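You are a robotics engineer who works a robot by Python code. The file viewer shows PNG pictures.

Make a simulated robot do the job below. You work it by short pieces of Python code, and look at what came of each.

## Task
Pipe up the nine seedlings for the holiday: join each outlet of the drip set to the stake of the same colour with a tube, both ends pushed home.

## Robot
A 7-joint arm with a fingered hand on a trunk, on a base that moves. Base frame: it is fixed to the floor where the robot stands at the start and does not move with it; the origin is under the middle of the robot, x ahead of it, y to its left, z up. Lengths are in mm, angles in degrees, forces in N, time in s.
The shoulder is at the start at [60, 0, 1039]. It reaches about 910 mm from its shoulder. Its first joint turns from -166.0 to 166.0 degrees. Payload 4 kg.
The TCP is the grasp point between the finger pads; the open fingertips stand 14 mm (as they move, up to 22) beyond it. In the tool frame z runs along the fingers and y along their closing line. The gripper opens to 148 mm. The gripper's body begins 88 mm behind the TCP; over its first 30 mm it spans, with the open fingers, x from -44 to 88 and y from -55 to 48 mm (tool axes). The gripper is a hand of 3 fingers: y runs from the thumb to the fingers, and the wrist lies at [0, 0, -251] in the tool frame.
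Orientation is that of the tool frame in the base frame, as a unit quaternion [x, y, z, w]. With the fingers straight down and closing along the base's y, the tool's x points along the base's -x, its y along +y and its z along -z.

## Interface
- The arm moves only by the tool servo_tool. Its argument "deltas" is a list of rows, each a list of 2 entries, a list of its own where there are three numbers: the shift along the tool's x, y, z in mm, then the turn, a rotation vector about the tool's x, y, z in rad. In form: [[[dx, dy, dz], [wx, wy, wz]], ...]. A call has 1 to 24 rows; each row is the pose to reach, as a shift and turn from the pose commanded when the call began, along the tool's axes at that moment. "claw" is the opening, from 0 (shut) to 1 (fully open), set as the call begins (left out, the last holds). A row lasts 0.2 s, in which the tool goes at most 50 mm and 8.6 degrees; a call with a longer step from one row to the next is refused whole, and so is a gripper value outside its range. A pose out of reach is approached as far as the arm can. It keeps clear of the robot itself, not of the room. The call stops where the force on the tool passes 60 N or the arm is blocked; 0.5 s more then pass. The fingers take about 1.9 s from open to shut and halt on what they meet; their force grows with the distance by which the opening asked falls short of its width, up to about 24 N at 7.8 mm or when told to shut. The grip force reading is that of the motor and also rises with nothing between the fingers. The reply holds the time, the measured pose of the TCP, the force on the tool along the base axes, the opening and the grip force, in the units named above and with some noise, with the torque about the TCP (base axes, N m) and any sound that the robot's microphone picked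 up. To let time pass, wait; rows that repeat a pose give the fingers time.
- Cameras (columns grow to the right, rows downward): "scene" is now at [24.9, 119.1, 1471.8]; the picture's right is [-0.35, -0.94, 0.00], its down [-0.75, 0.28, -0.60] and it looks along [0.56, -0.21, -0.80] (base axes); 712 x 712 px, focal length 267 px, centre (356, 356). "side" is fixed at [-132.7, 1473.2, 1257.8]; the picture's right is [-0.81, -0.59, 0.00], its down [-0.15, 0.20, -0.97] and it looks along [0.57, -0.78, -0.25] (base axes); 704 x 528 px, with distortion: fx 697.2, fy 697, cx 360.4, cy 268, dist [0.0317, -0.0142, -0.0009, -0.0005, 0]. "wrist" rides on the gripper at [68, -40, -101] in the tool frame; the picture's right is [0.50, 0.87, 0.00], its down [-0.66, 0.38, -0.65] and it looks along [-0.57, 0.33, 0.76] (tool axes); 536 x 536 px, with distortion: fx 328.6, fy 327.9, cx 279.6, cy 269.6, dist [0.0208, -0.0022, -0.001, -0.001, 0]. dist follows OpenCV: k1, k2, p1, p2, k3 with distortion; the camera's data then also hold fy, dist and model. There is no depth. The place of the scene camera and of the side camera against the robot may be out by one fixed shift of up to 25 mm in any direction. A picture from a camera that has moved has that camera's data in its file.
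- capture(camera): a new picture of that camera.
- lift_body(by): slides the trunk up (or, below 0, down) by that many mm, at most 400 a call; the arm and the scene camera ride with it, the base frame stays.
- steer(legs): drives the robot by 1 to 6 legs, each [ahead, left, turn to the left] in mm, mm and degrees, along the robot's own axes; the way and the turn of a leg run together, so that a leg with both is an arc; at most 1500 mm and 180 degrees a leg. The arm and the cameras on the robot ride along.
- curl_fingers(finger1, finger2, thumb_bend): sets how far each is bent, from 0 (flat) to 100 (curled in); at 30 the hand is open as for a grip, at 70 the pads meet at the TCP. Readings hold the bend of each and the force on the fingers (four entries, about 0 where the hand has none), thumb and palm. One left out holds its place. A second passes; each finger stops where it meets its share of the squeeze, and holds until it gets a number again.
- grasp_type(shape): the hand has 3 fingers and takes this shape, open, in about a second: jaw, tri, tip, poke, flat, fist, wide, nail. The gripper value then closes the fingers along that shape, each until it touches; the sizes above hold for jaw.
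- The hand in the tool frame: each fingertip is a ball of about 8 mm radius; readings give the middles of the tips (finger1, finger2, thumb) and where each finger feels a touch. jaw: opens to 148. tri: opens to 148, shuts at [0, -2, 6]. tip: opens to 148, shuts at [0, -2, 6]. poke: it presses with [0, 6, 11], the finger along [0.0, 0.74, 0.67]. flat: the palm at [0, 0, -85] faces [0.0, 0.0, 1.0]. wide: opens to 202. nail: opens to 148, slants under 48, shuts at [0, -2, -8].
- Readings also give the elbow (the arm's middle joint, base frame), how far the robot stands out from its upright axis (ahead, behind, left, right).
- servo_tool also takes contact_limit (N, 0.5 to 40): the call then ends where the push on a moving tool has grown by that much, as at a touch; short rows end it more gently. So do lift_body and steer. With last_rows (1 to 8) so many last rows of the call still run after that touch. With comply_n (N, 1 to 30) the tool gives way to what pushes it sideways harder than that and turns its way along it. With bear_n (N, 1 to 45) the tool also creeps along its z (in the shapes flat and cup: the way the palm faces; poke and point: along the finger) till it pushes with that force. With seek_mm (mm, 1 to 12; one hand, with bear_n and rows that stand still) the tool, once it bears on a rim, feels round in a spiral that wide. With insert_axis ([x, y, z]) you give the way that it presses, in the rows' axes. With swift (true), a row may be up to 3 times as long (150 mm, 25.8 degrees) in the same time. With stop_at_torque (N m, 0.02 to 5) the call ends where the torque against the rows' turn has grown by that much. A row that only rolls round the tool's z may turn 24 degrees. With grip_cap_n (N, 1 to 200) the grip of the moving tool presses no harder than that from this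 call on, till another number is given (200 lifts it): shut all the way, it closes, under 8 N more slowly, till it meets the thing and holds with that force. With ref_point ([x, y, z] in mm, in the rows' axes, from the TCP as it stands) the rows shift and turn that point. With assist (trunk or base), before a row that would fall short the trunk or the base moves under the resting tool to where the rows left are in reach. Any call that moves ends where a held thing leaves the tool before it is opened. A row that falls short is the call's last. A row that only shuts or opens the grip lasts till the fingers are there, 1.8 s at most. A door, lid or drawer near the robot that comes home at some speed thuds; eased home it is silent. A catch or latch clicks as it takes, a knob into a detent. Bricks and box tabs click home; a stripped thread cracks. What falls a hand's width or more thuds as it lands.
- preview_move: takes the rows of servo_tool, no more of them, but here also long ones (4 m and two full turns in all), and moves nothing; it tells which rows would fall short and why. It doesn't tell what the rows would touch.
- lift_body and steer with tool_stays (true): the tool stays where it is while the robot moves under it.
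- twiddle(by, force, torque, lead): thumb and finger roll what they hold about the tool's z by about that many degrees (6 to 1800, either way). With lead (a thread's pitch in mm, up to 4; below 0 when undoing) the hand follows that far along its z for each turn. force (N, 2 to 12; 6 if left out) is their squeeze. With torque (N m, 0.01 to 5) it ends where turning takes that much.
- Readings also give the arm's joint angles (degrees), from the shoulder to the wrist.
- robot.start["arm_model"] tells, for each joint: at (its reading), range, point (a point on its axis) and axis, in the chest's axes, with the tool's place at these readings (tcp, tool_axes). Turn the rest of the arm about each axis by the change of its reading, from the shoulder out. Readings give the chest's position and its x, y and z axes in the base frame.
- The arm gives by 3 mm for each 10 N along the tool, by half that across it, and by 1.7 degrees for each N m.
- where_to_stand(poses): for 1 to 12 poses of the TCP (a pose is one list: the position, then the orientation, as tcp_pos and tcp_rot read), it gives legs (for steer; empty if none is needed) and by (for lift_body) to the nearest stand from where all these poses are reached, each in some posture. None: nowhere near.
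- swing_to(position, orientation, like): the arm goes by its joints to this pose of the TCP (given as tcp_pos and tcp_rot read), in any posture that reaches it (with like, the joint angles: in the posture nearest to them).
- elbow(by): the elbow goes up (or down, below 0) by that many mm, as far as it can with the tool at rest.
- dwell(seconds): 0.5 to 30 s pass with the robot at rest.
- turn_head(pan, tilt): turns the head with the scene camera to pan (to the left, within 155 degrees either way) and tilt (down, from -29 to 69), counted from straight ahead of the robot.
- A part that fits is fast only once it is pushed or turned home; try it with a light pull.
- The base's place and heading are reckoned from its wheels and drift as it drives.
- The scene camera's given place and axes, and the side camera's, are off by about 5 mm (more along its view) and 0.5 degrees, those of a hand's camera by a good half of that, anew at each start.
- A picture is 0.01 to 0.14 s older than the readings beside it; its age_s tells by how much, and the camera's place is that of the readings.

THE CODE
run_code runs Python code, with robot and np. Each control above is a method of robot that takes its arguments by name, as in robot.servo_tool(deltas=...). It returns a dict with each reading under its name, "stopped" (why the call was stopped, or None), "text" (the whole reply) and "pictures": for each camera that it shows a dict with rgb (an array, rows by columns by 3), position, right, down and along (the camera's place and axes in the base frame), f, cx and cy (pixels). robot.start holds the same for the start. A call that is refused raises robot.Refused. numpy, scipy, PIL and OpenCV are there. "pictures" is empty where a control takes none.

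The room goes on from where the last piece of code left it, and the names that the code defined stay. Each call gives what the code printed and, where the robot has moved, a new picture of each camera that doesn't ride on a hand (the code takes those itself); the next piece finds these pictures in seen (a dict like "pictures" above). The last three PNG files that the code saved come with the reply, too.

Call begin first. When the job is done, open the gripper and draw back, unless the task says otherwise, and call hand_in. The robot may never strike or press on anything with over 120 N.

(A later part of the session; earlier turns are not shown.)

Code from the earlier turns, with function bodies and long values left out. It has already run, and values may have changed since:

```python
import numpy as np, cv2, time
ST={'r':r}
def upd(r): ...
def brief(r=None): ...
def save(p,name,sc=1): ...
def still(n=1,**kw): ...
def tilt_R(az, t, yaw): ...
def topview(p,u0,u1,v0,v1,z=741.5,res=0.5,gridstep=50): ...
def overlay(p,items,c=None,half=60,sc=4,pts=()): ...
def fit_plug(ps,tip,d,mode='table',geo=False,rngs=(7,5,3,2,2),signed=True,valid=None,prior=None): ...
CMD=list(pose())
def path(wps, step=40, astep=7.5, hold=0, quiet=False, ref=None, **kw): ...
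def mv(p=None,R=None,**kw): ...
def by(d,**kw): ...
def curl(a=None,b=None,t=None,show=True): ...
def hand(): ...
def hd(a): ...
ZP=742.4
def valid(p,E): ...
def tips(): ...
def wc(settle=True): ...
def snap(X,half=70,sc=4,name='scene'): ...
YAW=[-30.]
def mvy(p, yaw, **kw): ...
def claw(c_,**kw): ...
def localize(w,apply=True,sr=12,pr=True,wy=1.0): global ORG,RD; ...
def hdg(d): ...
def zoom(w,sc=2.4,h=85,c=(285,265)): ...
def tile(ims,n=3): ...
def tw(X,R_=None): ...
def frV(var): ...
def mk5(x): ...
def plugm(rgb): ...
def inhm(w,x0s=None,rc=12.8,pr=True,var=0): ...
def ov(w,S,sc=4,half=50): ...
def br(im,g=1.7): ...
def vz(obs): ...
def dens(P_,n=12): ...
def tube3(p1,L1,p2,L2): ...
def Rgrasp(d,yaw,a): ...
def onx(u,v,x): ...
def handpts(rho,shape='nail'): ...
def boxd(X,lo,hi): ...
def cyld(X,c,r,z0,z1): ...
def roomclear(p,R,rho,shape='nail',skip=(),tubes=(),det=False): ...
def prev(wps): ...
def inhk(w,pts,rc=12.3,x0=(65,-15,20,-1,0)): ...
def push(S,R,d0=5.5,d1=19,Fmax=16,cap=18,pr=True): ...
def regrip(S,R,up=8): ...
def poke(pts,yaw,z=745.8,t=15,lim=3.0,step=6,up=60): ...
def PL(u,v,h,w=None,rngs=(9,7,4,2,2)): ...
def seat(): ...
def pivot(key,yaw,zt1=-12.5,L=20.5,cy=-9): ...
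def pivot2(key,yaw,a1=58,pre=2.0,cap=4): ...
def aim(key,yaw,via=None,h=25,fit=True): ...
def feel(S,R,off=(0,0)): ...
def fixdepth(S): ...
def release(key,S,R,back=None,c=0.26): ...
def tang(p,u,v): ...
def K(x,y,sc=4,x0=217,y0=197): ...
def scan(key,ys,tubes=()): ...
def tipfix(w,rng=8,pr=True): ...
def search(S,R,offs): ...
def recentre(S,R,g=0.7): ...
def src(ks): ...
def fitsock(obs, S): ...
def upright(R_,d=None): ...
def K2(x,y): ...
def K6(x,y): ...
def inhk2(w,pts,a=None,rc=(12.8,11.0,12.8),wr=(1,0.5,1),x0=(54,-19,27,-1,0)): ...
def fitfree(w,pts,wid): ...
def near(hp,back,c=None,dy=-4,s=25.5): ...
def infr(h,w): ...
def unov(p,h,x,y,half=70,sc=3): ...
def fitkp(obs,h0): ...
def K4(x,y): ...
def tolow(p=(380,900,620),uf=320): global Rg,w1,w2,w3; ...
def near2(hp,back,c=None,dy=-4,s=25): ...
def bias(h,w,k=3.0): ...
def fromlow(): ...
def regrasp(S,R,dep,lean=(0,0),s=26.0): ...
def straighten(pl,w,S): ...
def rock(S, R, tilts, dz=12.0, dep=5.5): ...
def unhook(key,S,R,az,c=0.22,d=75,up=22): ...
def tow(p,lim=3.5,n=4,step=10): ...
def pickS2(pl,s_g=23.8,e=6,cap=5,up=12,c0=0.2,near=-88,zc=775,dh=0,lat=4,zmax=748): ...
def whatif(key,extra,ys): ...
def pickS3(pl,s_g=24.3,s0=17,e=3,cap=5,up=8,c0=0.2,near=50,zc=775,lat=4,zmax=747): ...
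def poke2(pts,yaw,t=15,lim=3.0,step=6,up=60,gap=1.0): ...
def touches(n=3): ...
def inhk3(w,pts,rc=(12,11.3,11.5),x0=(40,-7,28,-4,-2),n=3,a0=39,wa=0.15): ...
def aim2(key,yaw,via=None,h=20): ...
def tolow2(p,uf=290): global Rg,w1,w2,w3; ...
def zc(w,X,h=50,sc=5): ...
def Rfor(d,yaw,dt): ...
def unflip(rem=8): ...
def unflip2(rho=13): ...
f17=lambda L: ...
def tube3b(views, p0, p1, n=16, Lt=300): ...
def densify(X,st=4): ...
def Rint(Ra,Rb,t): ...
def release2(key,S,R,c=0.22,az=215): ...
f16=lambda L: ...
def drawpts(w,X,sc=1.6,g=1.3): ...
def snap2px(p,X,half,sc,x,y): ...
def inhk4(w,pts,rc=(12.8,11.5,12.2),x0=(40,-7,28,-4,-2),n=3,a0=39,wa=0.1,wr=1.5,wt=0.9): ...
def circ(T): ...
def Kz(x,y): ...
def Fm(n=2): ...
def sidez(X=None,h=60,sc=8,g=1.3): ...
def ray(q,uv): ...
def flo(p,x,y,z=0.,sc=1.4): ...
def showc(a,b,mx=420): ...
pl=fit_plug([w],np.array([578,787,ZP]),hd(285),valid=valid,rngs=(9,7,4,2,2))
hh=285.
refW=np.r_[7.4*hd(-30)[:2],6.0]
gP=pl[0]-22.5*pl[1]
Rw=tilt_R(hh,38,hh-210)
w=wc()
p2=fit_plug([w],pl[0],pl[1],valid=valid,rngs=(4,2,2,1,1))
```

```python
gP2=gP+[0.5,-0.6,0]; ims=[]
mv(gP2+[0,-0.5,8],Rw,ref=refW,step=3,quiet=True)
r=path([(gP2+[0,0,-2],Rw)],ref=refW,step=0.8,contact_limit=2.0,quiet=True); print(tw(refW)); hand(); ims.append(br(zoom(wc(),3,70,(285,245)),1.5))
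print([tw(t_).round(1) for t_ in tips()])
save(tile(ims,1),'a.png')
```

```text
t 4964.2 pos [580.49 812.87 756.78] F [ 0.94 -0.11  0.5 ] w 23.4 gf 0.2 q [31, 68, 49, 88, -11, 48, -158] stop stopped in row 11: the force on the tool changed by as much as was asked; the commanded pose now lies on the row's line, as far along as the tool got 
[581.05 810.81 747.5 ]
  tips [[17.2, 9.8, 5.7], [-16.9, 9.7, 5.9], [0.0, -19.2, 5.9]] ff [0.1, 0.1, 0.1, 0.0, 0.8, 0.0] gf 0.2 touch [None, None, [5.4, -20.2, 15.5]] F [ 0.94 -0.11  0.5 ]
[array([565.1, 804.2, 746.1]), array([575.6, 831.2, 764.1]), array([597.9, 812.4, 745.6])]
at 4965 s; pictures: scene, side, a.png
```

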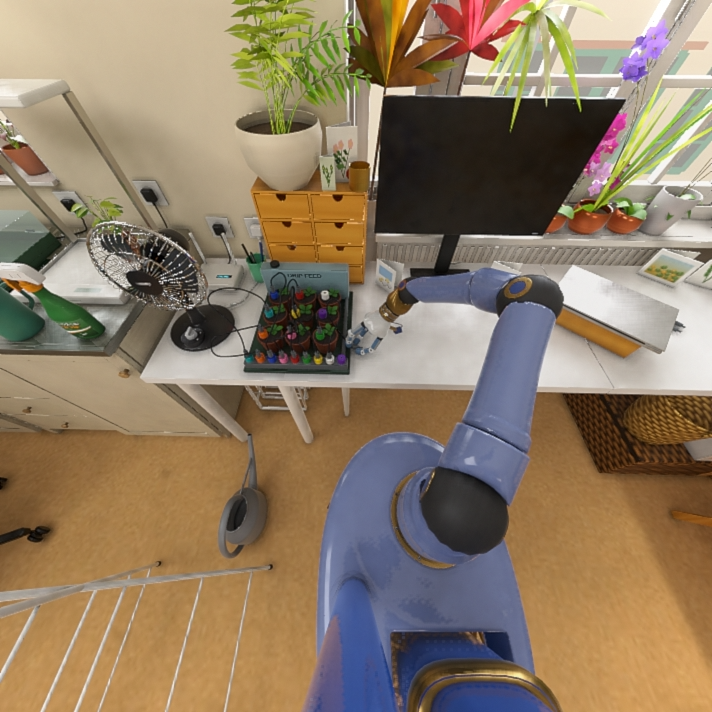

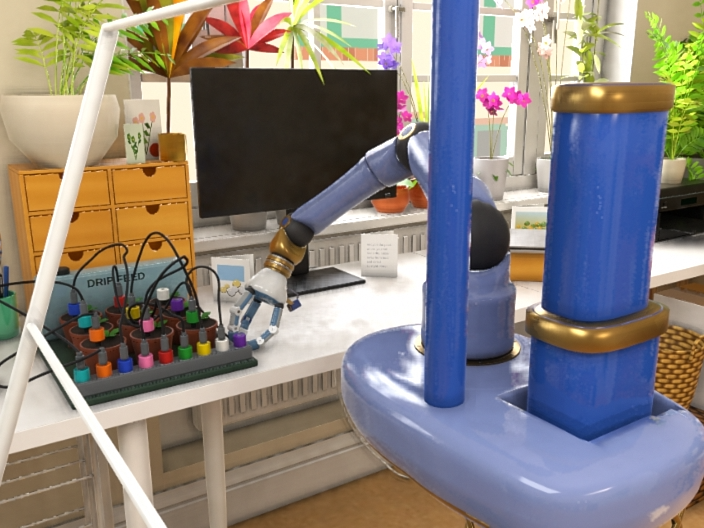

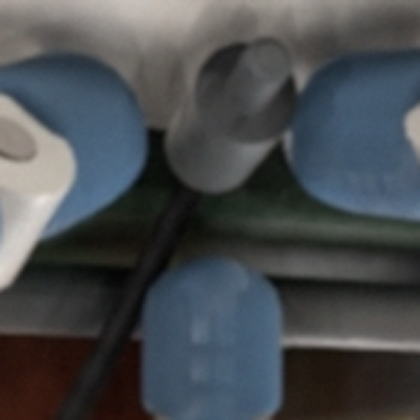

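```python
by([-1.0,0,-0.3],step=0.5,quiet=True)
still(7,claw=0,grip_cap_n=4); hand(); i0=br(zoom(wc(),3,70,(285,245)),1.5)
print([tw(t_).round(1) for t_ in tips()],[None if t_ is None else tw(t_).round(1) for t_ in ST['r']['touch']])
save(i0,'a.png')
```

```text
tips [[9.1, 6.6, 5.0], [-4.2, 1.6, 4.1], [-0.6, -10.8, 5.2]] ff [3.3, 0.0, 0.1, 0.1, 3.4, 0.1] gf 4.2 touch [[7.6, 2.3, 6.8], None, [3.3, -7.5, 7.6]] F [-0.37 -0.39  0.4 ]
[array([570.6, 809.1, 750.4]), array([579.5, 818.2, 756.7]), array([589.8, 814.1, 750.1])] [array([574.7, 810.3, 748.1]), None, array([584.6, 814.1, 747.2])]
at 4968 s; pictures: scene, side, a.png
```

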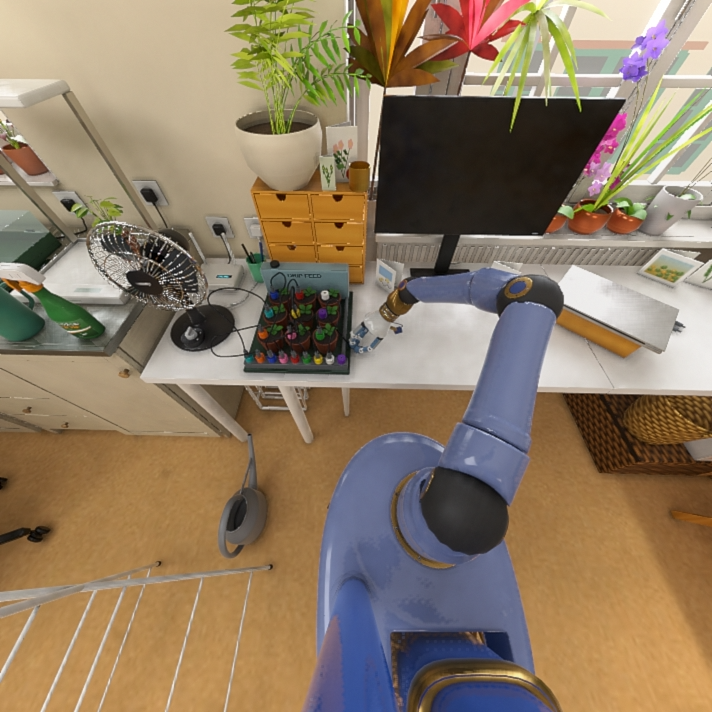

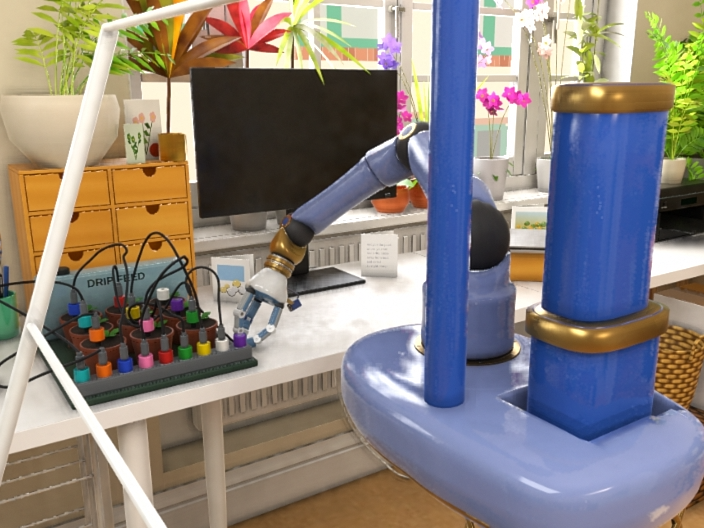

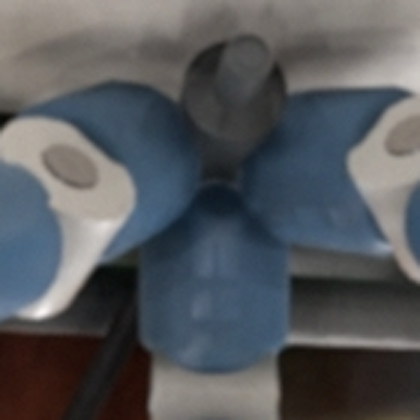

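```python
claw(0.105,grip_cap_n=200); print(tips())
r=path([(CMD[0]+[0,-0.5,-6],Rw)],step=0.6,contact_limit=2.0,quiet=True); hand(); print([tw(t_).round(1) for t_ in tips()]); i0=br(zoom(wc(),3,70,(285,245)),1.5)
by([0,0,-0.4],step=0.5,quiet=True)
still(6,claw=0,grip_cap_n=4); hand(); i1=br(zoom(wc(),3,70,(285,245)),1.5)
print([tw(t_).round(1) for t_ in tips()],[None if t_ is None else tw(t_).round(1) for t_ in ST['r']['touch']])
save(tile([i0,i1],2),'a.png')
```

```text
[[ 14.8   7.7   5.8]
 [-13.1   6.9   6.2]
 [  0.  -16.3   6.3]]
t 4971.5 pos [579.1  812.77 754.88] F [-0.13  0.27  1.  ] w 15.6 gf 0.0 q [31, 68, 49, 87, -11, 48, -158] stop stopped in row 5: the force on the tool changed by as much as was asked; the commanded pose now lies on the row's line, as far along as the tool got 
  tips [[14.8, 7.7, 5.8], [-13.1, 6.9, 6.2], [0.0, -16.3, 6.3]] ff [0.2, 0.1, 0.0, 0.1, 1.0, 0.1] gf 0.0 touch [None, None, [4.9, -14.6, 12.7]] F [-0.13  0.27  1.  ]
[array([566.4, 805.8, 744.8]), array([575.6, 827.9, 759.1]), array([593.4, 814. , 744.9])]
  tips [[10.7, 8.9, 5.7], [-6.0, 2.7, 3.4], [-0.4, -11.0, 5.4]] ff [4.8, 0.1, 0.1, 0.0, 5.3, 0.0] gf 3.8 touch [[10.4, 2.4, 8.2], None, [2.3, -7.5, 7.9]] F [ 0.05 -1.3   0.3 ]
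[array([567.2, 807.4, 747.8]), array([578.5, 818.3, 756.6]), array([589.3, 812.9, 747.8])] [array([572.2, 808.8, 745.9]), None, array([584. , 812.5, 744.7])]
at 4975 s; pictures: scene, side, a.png
```

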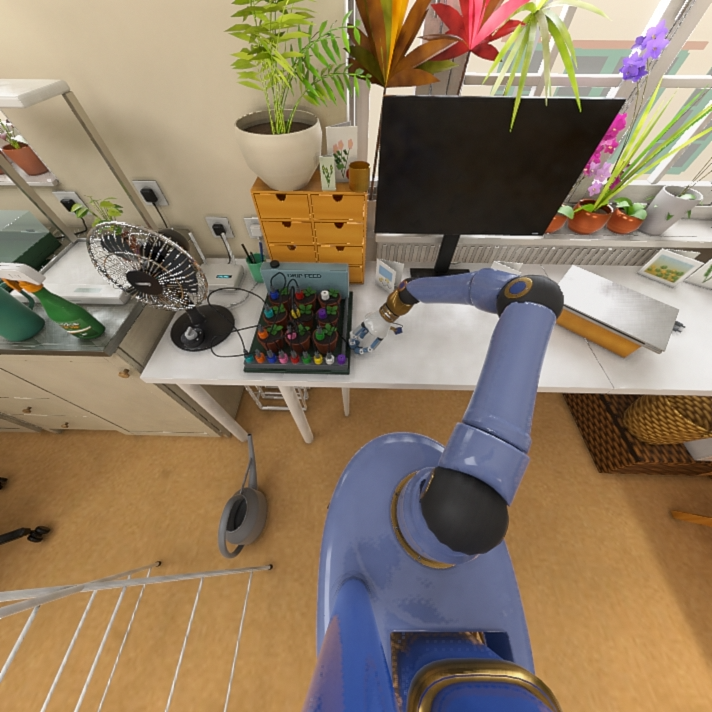

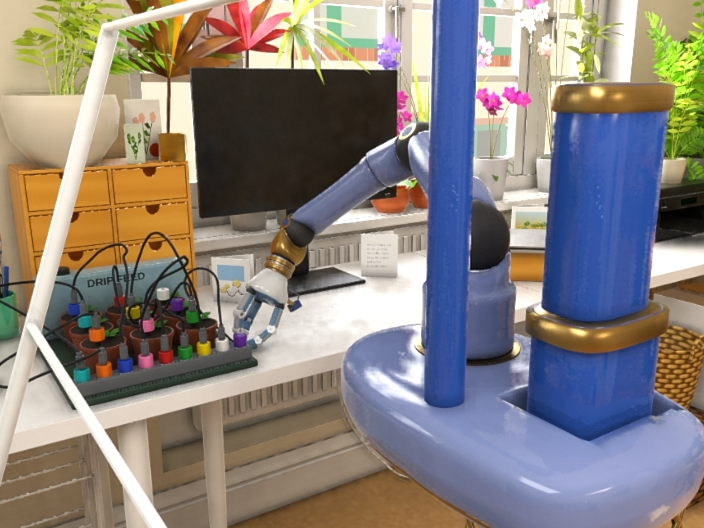

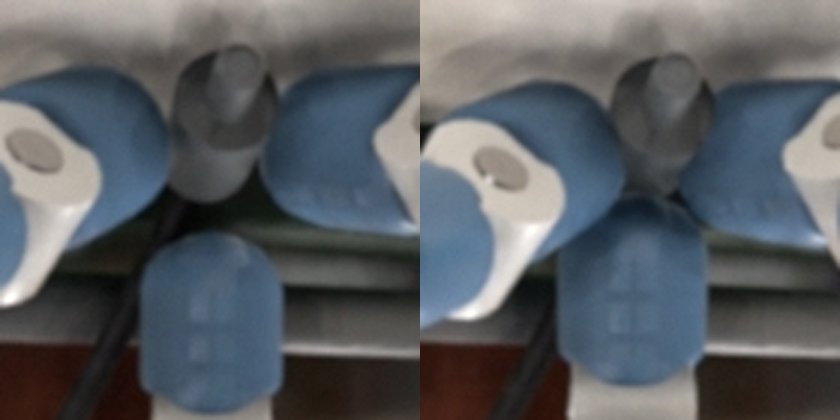

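```python
r=by(10*hd(283),step=2,quiet=True); hand()
r=by(45*hd(285),step=4,contact_limit=3,quiet=True); hand(); i0=br(zoom(wc(),3,70,(285,245)),1.5)
curl(b=56); i1=br(zoom(wc(),3,70,(285,245)),1.5); brief()
print([tw(t_).round(1) for t_ in tips()])
save(tile([i0,i1],2),'a.png')
```

```text
tips [[10.7, 8.9, 5.7], [-6.2, 2.9, 3.9], [-0.4, -11.0, 5.4]] ff [4.8, 1.4, 0.0, 0.1, 4.8, 0.1] gf 4.4 touch [[10.6, 4.4, 8.1], [-2.9, 3.0, 11.1], [2.6, -5.8, 7.8]] F [-0.37 -0.62  1.6 ]
  tips [[10.7, 8.9, 5.7], [-5.0, 3.7, 3.0], [-0.4, -11.0, 5.4]] ff [4.5, 0.9, 0.0, 0.1, 5.3, 0.1] gf 4.0 touch [[8.8, 2.7, 8.0], [-2.8, 1.1, 9.2], [3.1, -6.8, 8.0]] F [0.2  0.76 0.9 ]
  tips [[10.7, 8.9, 5.7], [-7.5, 5.3, 2.9], [-0.4, -11.0, 5.4]] ff [4.5, 0.0, 0.0, 0.0, 4.6, 0.0] gf 5.1 touch [[9.0, 2.8, 8.5], None, [4.1, -7.0, 7.8]] F [ 0.73 -1.09  1.4 ]
t 4981.1 pos [591.91 757.17 755.98] F [0.85 0.07 0.4 ] w 7.2 gf 4.8 q [37, 71, 51, 83, -15, 54, -160] stop None 
[array([579.4, 753.5, 748.5]), array([588.8, 765.6, 759.3]), array([601.5, 759. , 748.6])]
at 4981 s; pictures: scene, side, a.png
```

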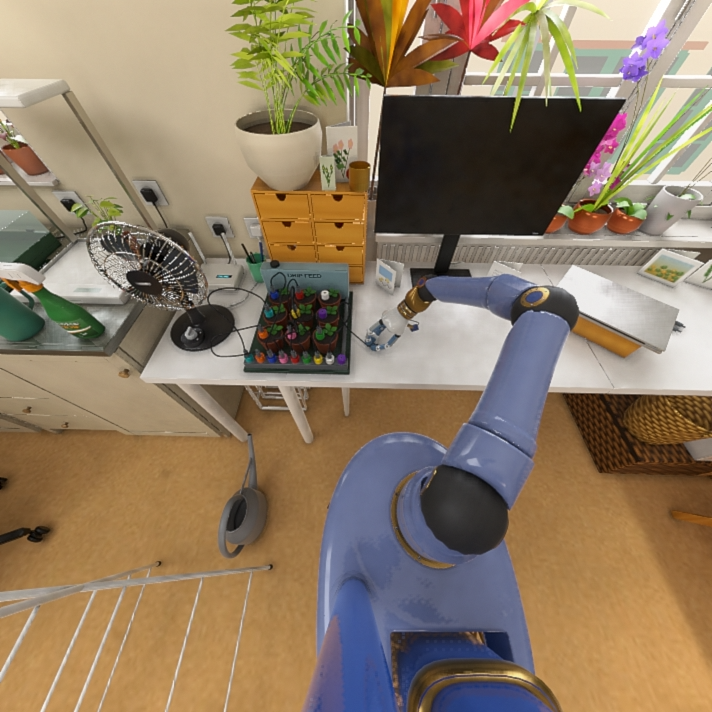

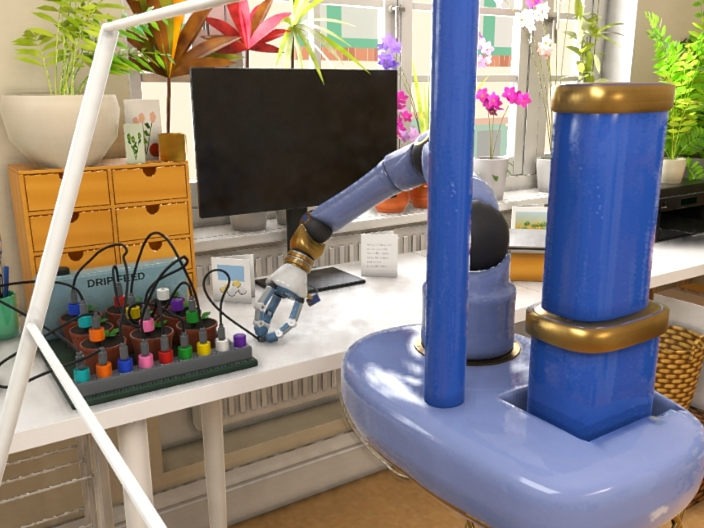

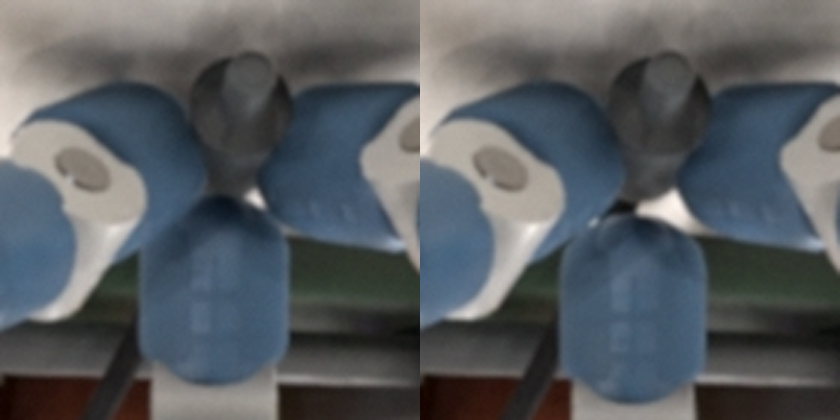

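```python
for i_ in range(5):
    r=curl(b=56,show=False); print(r['fingertips'],r['bend'],r['finger forces'])
    if r['bend'][1]<=57: break
save(br(zoom(wc(),3,70,(285,245)),1.5),'a.png'); hand()
```

```text
[[10.7, 8.9, 5.7], [-11.2, 5.8, 2.3], [-0.4, -11.0, 5.4]] [67.0, 69.0, 69.0] [4.5, 0.1, 0.1, 0.0, 4.6, 0.1]
[[10.7, 8.9, 5.7], [-15.5, 9.0, 3.6], [-0.4, -11.0, 5.4]] [67.0, 65.0, 69.0] [4.5, 0.0, 0.1, 0.0, 4.5, 0.1]
[[10.7, 8.9, 5.7], [-21.6, 12.9, 4.4], [-0.4, -11.0, 5.4]] [67.0, 61.0, 69.0] [4.6, 0.1, 0.0, 0.0, 4.5, 0.0]
[[10.7, 8.9, 5.7], [-26.6, 15.5, 5.2], [-0.4, -11.0, 5.4]] [67.0, 58.0, 69.0] [4.6, 0.1, 0.1, 0.0, 4.6, 0.0]
[[10.7, 8.9, 5.7], [-28.6, 17.0, 4.6], [-0.4, -11.0, 5.4]] [67.0, 56.0, 69.0] [4.6, 0.0, 0.0, 0.0, 4.6, 0.0]
  tips [[10.7, 8.9, 5.7], [-28.6, 17.0, 4.6], [-0.4, -11.0, 5.4]] ff [4.6, 0.1, 0.0, 0.0, 4.5, 0.0] gf 4.0 touch [[9.2, 2.7, 7.9], None, [4.2, -6.2, 9.2]] F [ 0.36 -0.05  2.2 ]
at 4986 s; pictures: scene, side, a.png
```

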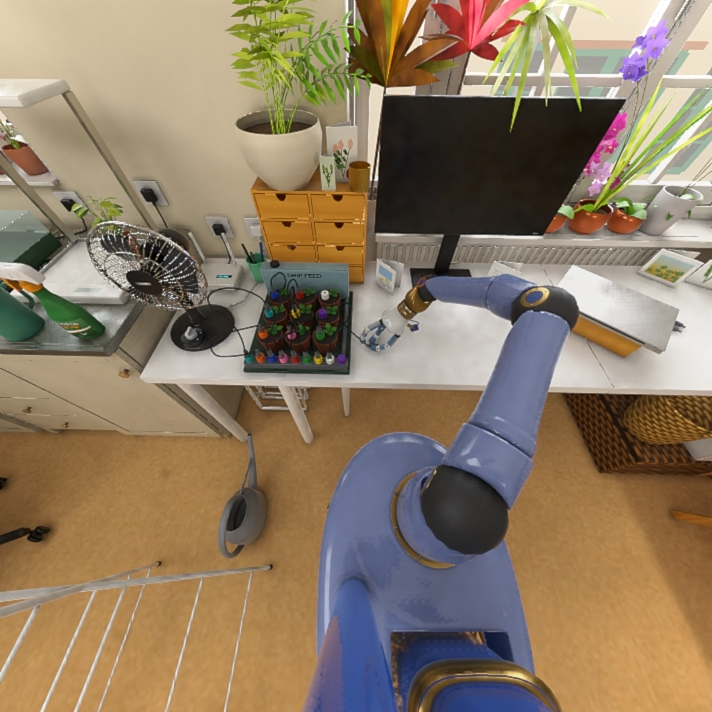

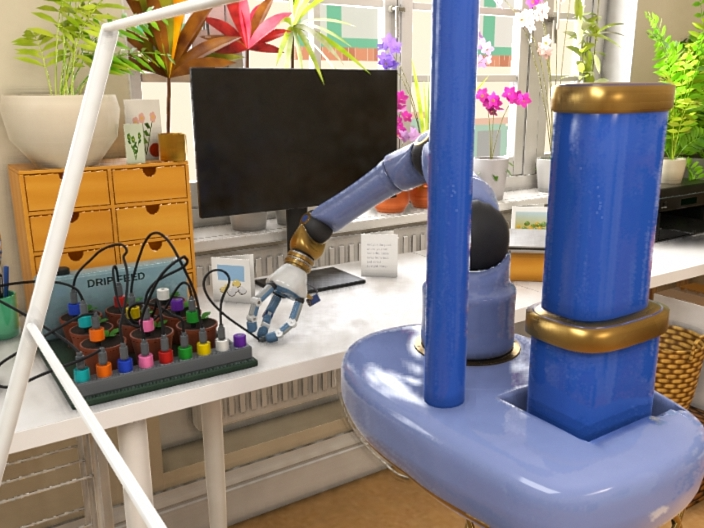

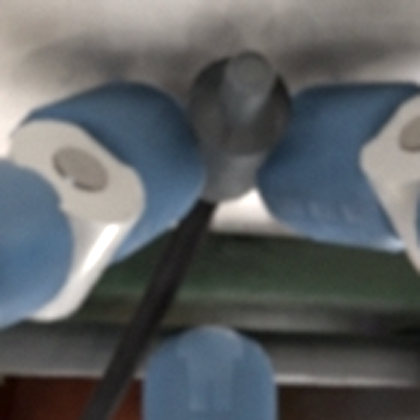

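```python
T_=tips(); refX=(T_[0]+T_[2])/2; g0=tw(refX); print(g0); ims=[]
for e_,z_ in ((28,747.0),(18,746.0),(9,745.2)):
    Re=tilt_R(hh,e_,hh-210-(38-e_)*0.15)
    r=mv(np.r_[g0[:2],z_],Re,ref=refX,step=1,astep=2,hold=1,quiet=True); hand(); print([tw(t_).round(1) for t_ in tips()]); ims.append(br(zoom(wc(),3,70,(285,245)),1.5))
    if r['stopped'] or ST['r']['finger forces'][0]<1.5 or np.linalg.norm(ST['r']['contact_force'])>7: break
save(tile(ims,3),'a.png'); brief()
```

```text
[590.34 756.21 748.54]
  tips [[10.7, 8.9, 5.7], [-28.6, 17.0, 4.6], [-0.4, -11.0, 5.4]] ff [4.8, 0.1, 0.1, 0.0, 4.7, 0.1] gf 5.3 touch [[9.0, 3.6, 7.6], None, [2.6, -6.7, 8.1]] F [-0.43 -0.97  1.9 ]
[array([577.3, 755.8, 747.9]), array([581.9, 791. , 766.7]), array([599.6, 760.8, 747.8])]
  tips [[10.2, 9.0, 6.2], [-28.6, 17.0, 4.6], [0.3, -10.1, 6.1]] ff [5.7, 0.1, 0.0, 0.0, 5.8, 0.1] gf 5.4 touch [[7.4, 2.8, 7.1], None, [2.3, -6.8, 7.8]] F [-1.24  0.3   4.4 ]
[array([578.4, 755.5, 747.6]), array([583.4, 792.7, 760.4]), array([599.6, 759.1, 747.1])]
  tips [[9.7, 9.9, 6.1], [-28.6, 17.0, 4.6], [0.3, -10.1, 6.1]] ff [6.0, 0.1, 0.0, 0.0, 5.3, 0.0] gf 5.7 touch [[8.2, 4.3, 8.1], None, [2.7, -6.2, 7.6]] F [-1.38  0.13  4.2 ]
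[array([577.8, 756.1, 746.7]), array([584. , 793.9, 753.8]), array([599.7, 758.3, 746.1])]
t 4992.6 pos [590.75 760.83 753.08] F [0.41 0.3  4.1 ] w 7.7 gf 4.4 q [17, 54, 34, 92, -26, 44, -134] stop None
at 4993 s; pictures: scene, side, a.png
```

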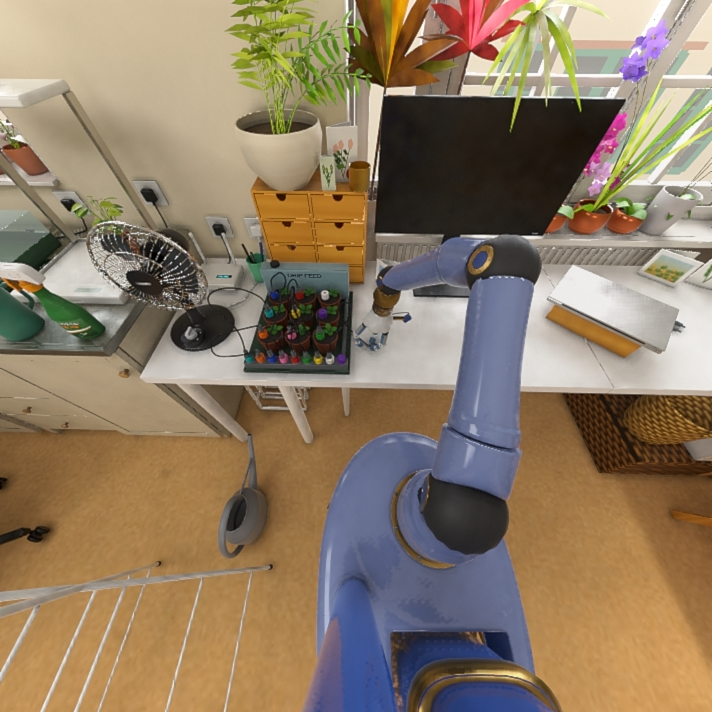

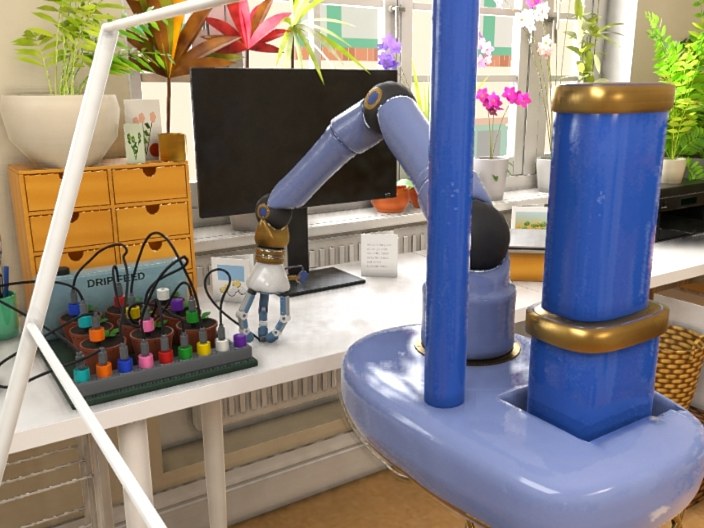

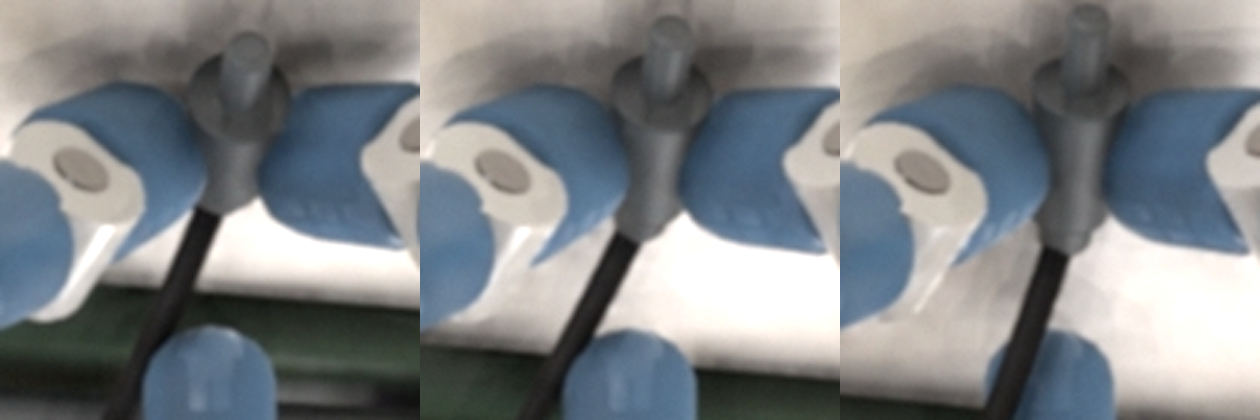

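```python
ims=[]
Re=tilt_R(hh,3,hh-215)
r=mv(np.r_[g0[:2],744.5],Re,ref=refX,step=1,astep=2,hold=1,quiet=True); hand(); print([tw(t_).round(1) for t_ in tips()])
r=mv(np.r_[g0[:2],743.0],Re,ref=refX,step=0.5,hold=2,quiet=True); hand(); print([tw(t_).round(1) for t_ in tips()]); ims.append(br(zoom(wc(),3,70,(285,245)),1.5))
r=by([0,0,10],step=2,quiet=True); upd(robot.dwell(seconds=1)); hand(); w=wc(); ims.append(br(zoom(w,3,70,(285,245)),1.5))
save(tile(ims,2),'a.png'); save(br(zoom(w,4,75,(285,245)),1.6),'b.png'); print(ST['r']['bend'])
```

```text
tips [[9.7, 9.9, 6.1], [-28.6, 17.0, 4.6], [-0.2, -10.6, 5.4]] ff [6.6, 0.0, 0.0, 0.0, 4.7, 0.0] gf 6.0 touch [[8.3, 6.0, 8.2], None, [3.1, -5.2, 6.9]] F [-1.15  0.34  7.3 ]
[array([579.4, 756.5, 745.7]), array([586.1, 794.7, 749.1]), array([602.1, 758.6, 746.2])]
  tips [[9.7, 9.9, 6.1], [-28.6, 17.0, 4.6], [-0.2, -10.6, 5.4]] ff [6.4, 0.0, 0.0, 0.0, 5.9, 0.1] gf 6.2 touch [[7.5, 6.3, 6.5], None, [2.0, -6.0, 7.7]] F [-0.62 -1.5   9.3 ]
[array([579.1, 756.8, 745.5]), array([585.6, 795.1, 748.8]), array([601.7, 759. , 746. ])]
  tips [[10.7, 10.2, 6.0], [-28.6, 17.0, 4.6], [0.2, -9.6, 6.2]] ff [1.9, 0.1, 0.1, 0.1, 1.7, 0.0] gf 1.7 touch [[7.9, 5.2, 8.4], None, [3.1, -4.8, 8.3]] F [-0.59 -0.16 -0.3 ]
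[66.0, 56.0, 68.0]
at 4998 s; pictures: scene, side, a.png, b.png
```

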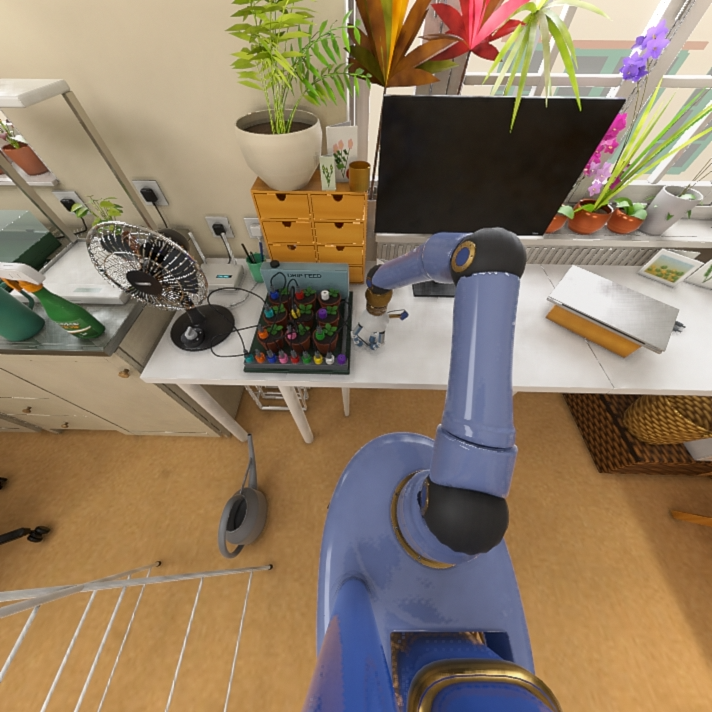

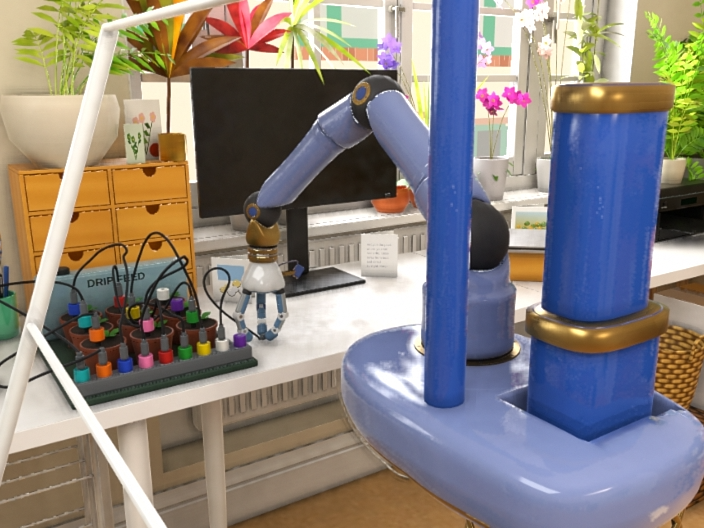

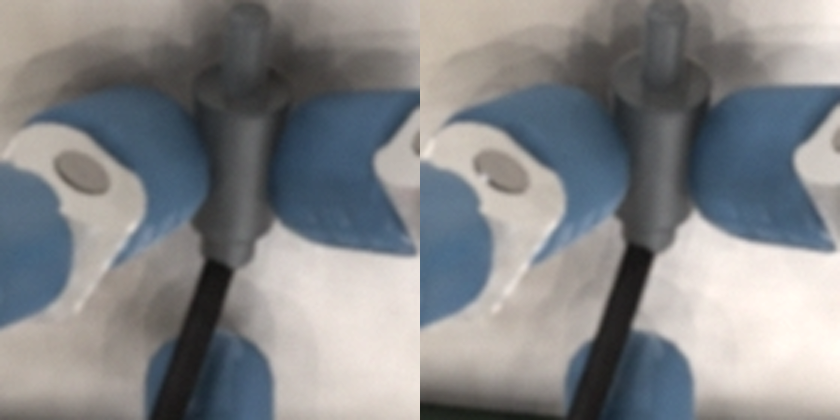

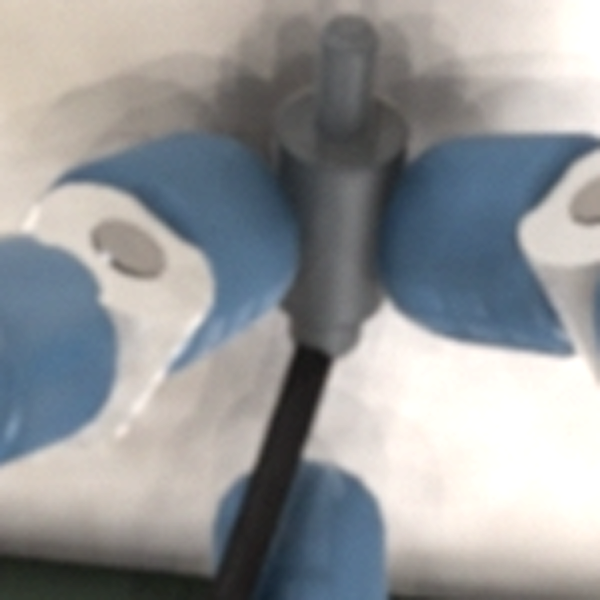

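```python
r=curl(a=68); print(r['bend']); upd(robot.dwell(seconds=1.5)); hand(); w=wc()
save(br(zoom(w,4,75,(285,245)),1.6),'b.png')
```

```text
tips [[11.7, 7.0, 6.8], [-28.6, 17.0, 4.6], [0.3, -7.6, 4.7]] ff [0.2, 0.0, 0.1, 0.0, 0.2, 0.1] gf 0.7 touch None F [-0.22  0.23 -0.3 ]
[66.0, 56.0, 69.0]
  tips [[9.8, 6.6, 6.1], [-28.6, 17.0, 4.6], [-0.4, -9.1, 4.0]] ff [0.8, 0.0, 0.0, 0.1, 0.8, 0.1] gf 0.6 touch [[9.9, 0.4, 14.0], None, [2.8, -4.7, 10.3]] F [-0.63 -0.07  0.  ]
at 5001 s; pictures: scene, side, b.png
```

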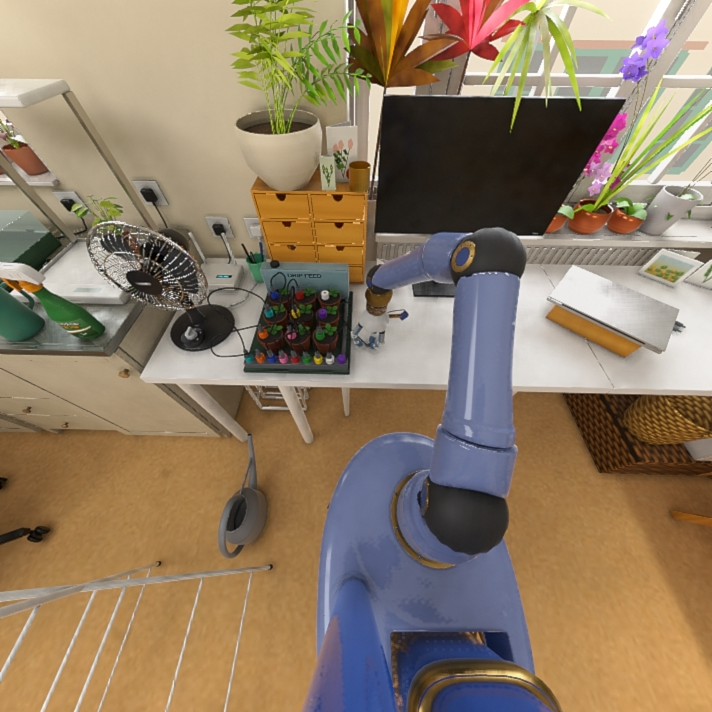

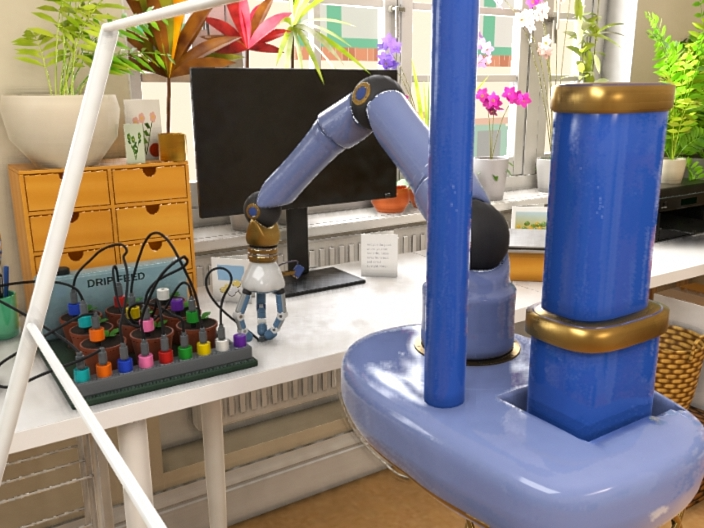

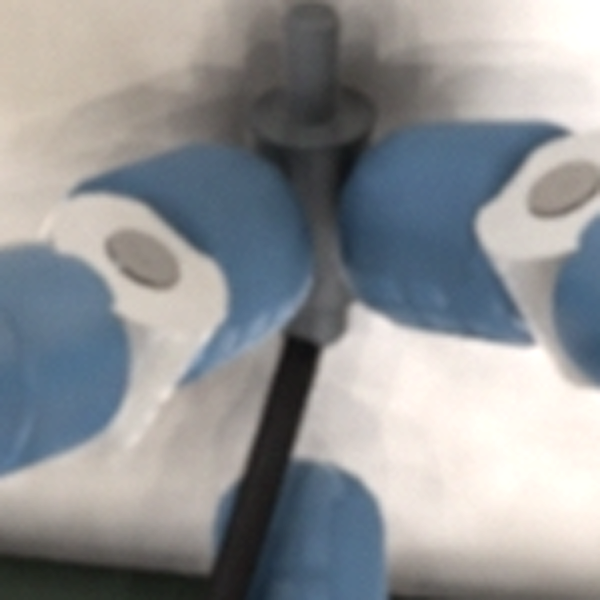

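```python
ims=[]; T_=tips(); refX=(T_[0]+T_[2])/2+[0,0,3]
g1=tw(refX); print(g1,CMD[0]+CMD[1]@refX)
g1=CMD[0]+CMD[1]@refX+[0,0,-0.8]
for e_ in (3,-5,-13):
    Re=tilt_R(hh-5,e_,hh-215)
    r=mv(g1,Re,ref=refX,step=1,astep=2,hold=1,quiet=True); hand(); print([tw(t_).round(1) for t_ in tips()]); ims.append(br(zoom(wc(),3,80,(285,255)),1.5))
save(tile(ims,3),'a.png')
```

```text
[591.54 758.68 751.11] [591.25 757.72 750.45]
  tips [[10.0, 6.7, 6.9], [-28.6, 17.0, 4.6], [0.2, -7.6, 5.2]] ff [1.4, 0.0, 0.1, 0.0, 1.6, 0.1] gf 1.1 touch [[9.2, 2.2, 13.3], None, [2.9, -6.4, 11.3]] F [-0.97  0.43  2.4 ]
[array([581.8, 756.2, 749.6]), array([585.1, 795.8, 753.9]), array([598.6, 760.5, 751.4])]
t 5004.8 pos [591.1  763.64 757.68] F [-1.29  0.39  1.  ] w 2.8 gf 1.7 q [3, 50, 24, 92, -34, 46, -120] stop stopped in row 5: the held thing left the tool; the commanded pose is now the measured one 
  tips [[10.1, 6.2, 7.4], [-28.6, 17.0, 4.6], [-1.0, -8.4, 4.7]] ff [1.8, 0.0, 0.0, 0.1, 1.3, 0.0] gf 1.7 touch [[9.9, 2.2, 13.7], None, [3.0, -4.7, 11.5]] F [-1.29  0.39  1.  ]
[array([581.9, 755.6, 750.8]), array([584.9, 795.8, 750.1]), array([599.4, 761.3, 753.3])]
  tips [[8.3, 6.7, 5.9], [-27.7, 15.6, 5.8], [-1.0, -8.4, 4.7]] ff [0.6, 2.1, 0.0, 0.0, 0.4, 0.0] gf 1.5 touch [[9.5, 1.6, 12.9], [-26.8, 17.0, 15.0], [1.1, -3.4, 11.3]] F [0.91 0.42 2.2 ]
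[array([582.6, 758.1, 752.5]), array([586.7, 794.1, 744.7]), array([599.9, 762. , 753.5])]
at 5008 s; pictures: scene, side, a.png
```

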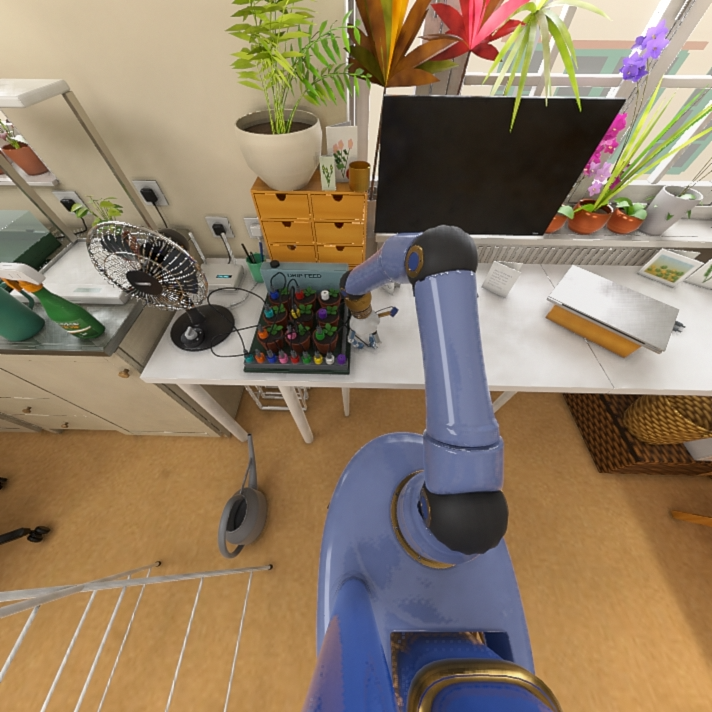

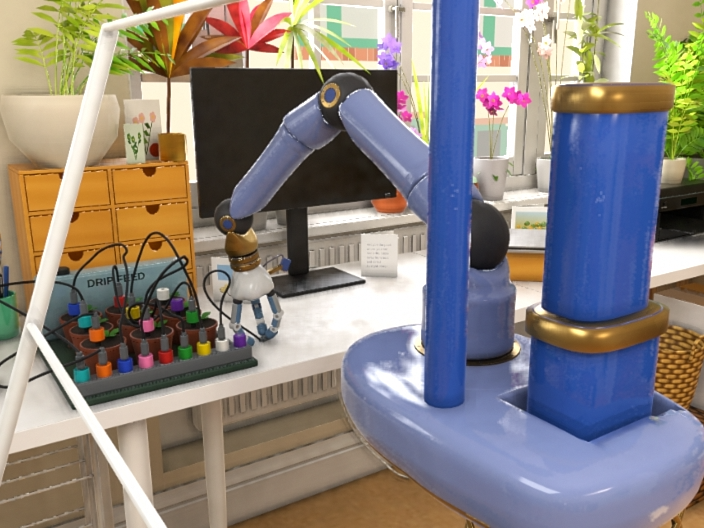

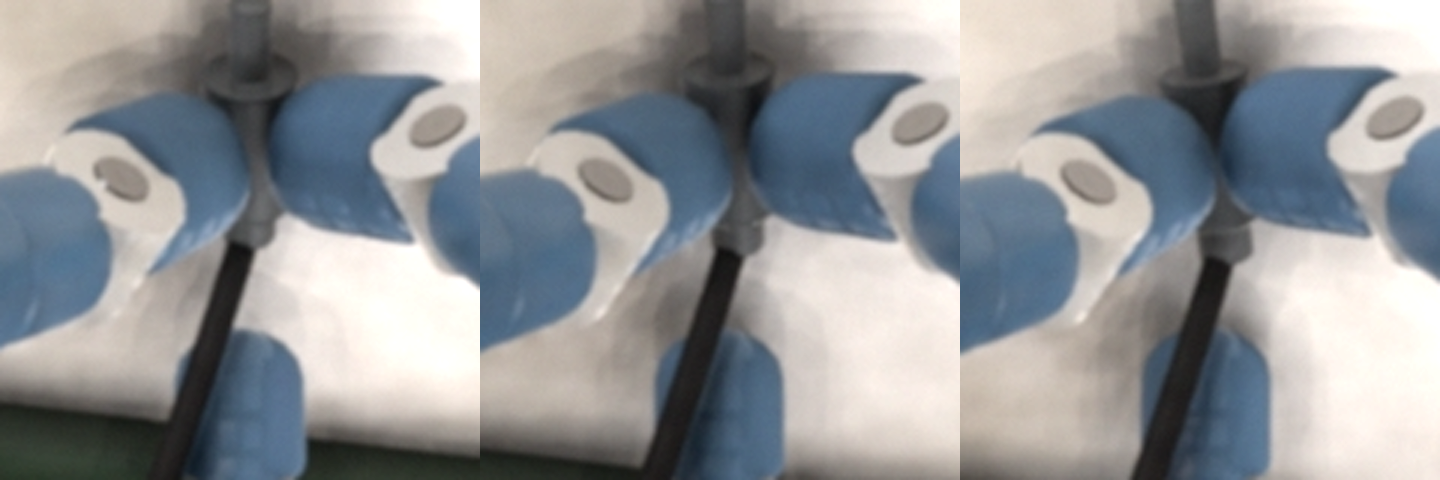

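```python
ims=[]
for i_ in range(3):
    r=curl(a=63,t=63,show=False); print(r['fingertips'],r['bend'],r['finger forces']); ims.append(br(zoom(wc(),3,80,(285,255)),1.5))
    if r['bend'][0]<=63.5 and r['bend'][2]<=63.5: break
hand(); print([tw(t_).round(1) for t_ in tips()])
save(tile(ims,3),'a.png'); save(snap([585,780,770],40,9,'side'),'b.png')
```

```text
[[15.3, 9.5, 6.5], [-29.2, 17.3, 5.9], [0.3, -14.0, 4.9]] [65.0, 56.0, 65.0] [0.1, 3.1, 0.0, 0.0, 0.0, 0.1]
[[17.8, 10.2, 5.6], [-29.4, 17.2, 6.3], [0.4, -21.1, 6.3]] [63.0, 56.0, 63.0] [0.0, 2.5, 0.0, 0.1, 0.0, 0.0]
  tips [[17.8, 10.2, 5.6], [-29.4, 17.2, 6.3], [0.4, -21.1, 6.3]] ff [0.0, 2.4, 0.0, 0.0, 0.0, 0.1] gf 1.3 touch [None, [-27.4, 17.3, 15.6], None] F [-1.21 -0.24  1.1 ]
[array([577.8, 748.2, 753.5]), array([587.6, 793.8, 743. ]), array([613.2, 753.8, 753. ])]
at 5011 s; pictures: scene, side, a.png, b.png
```

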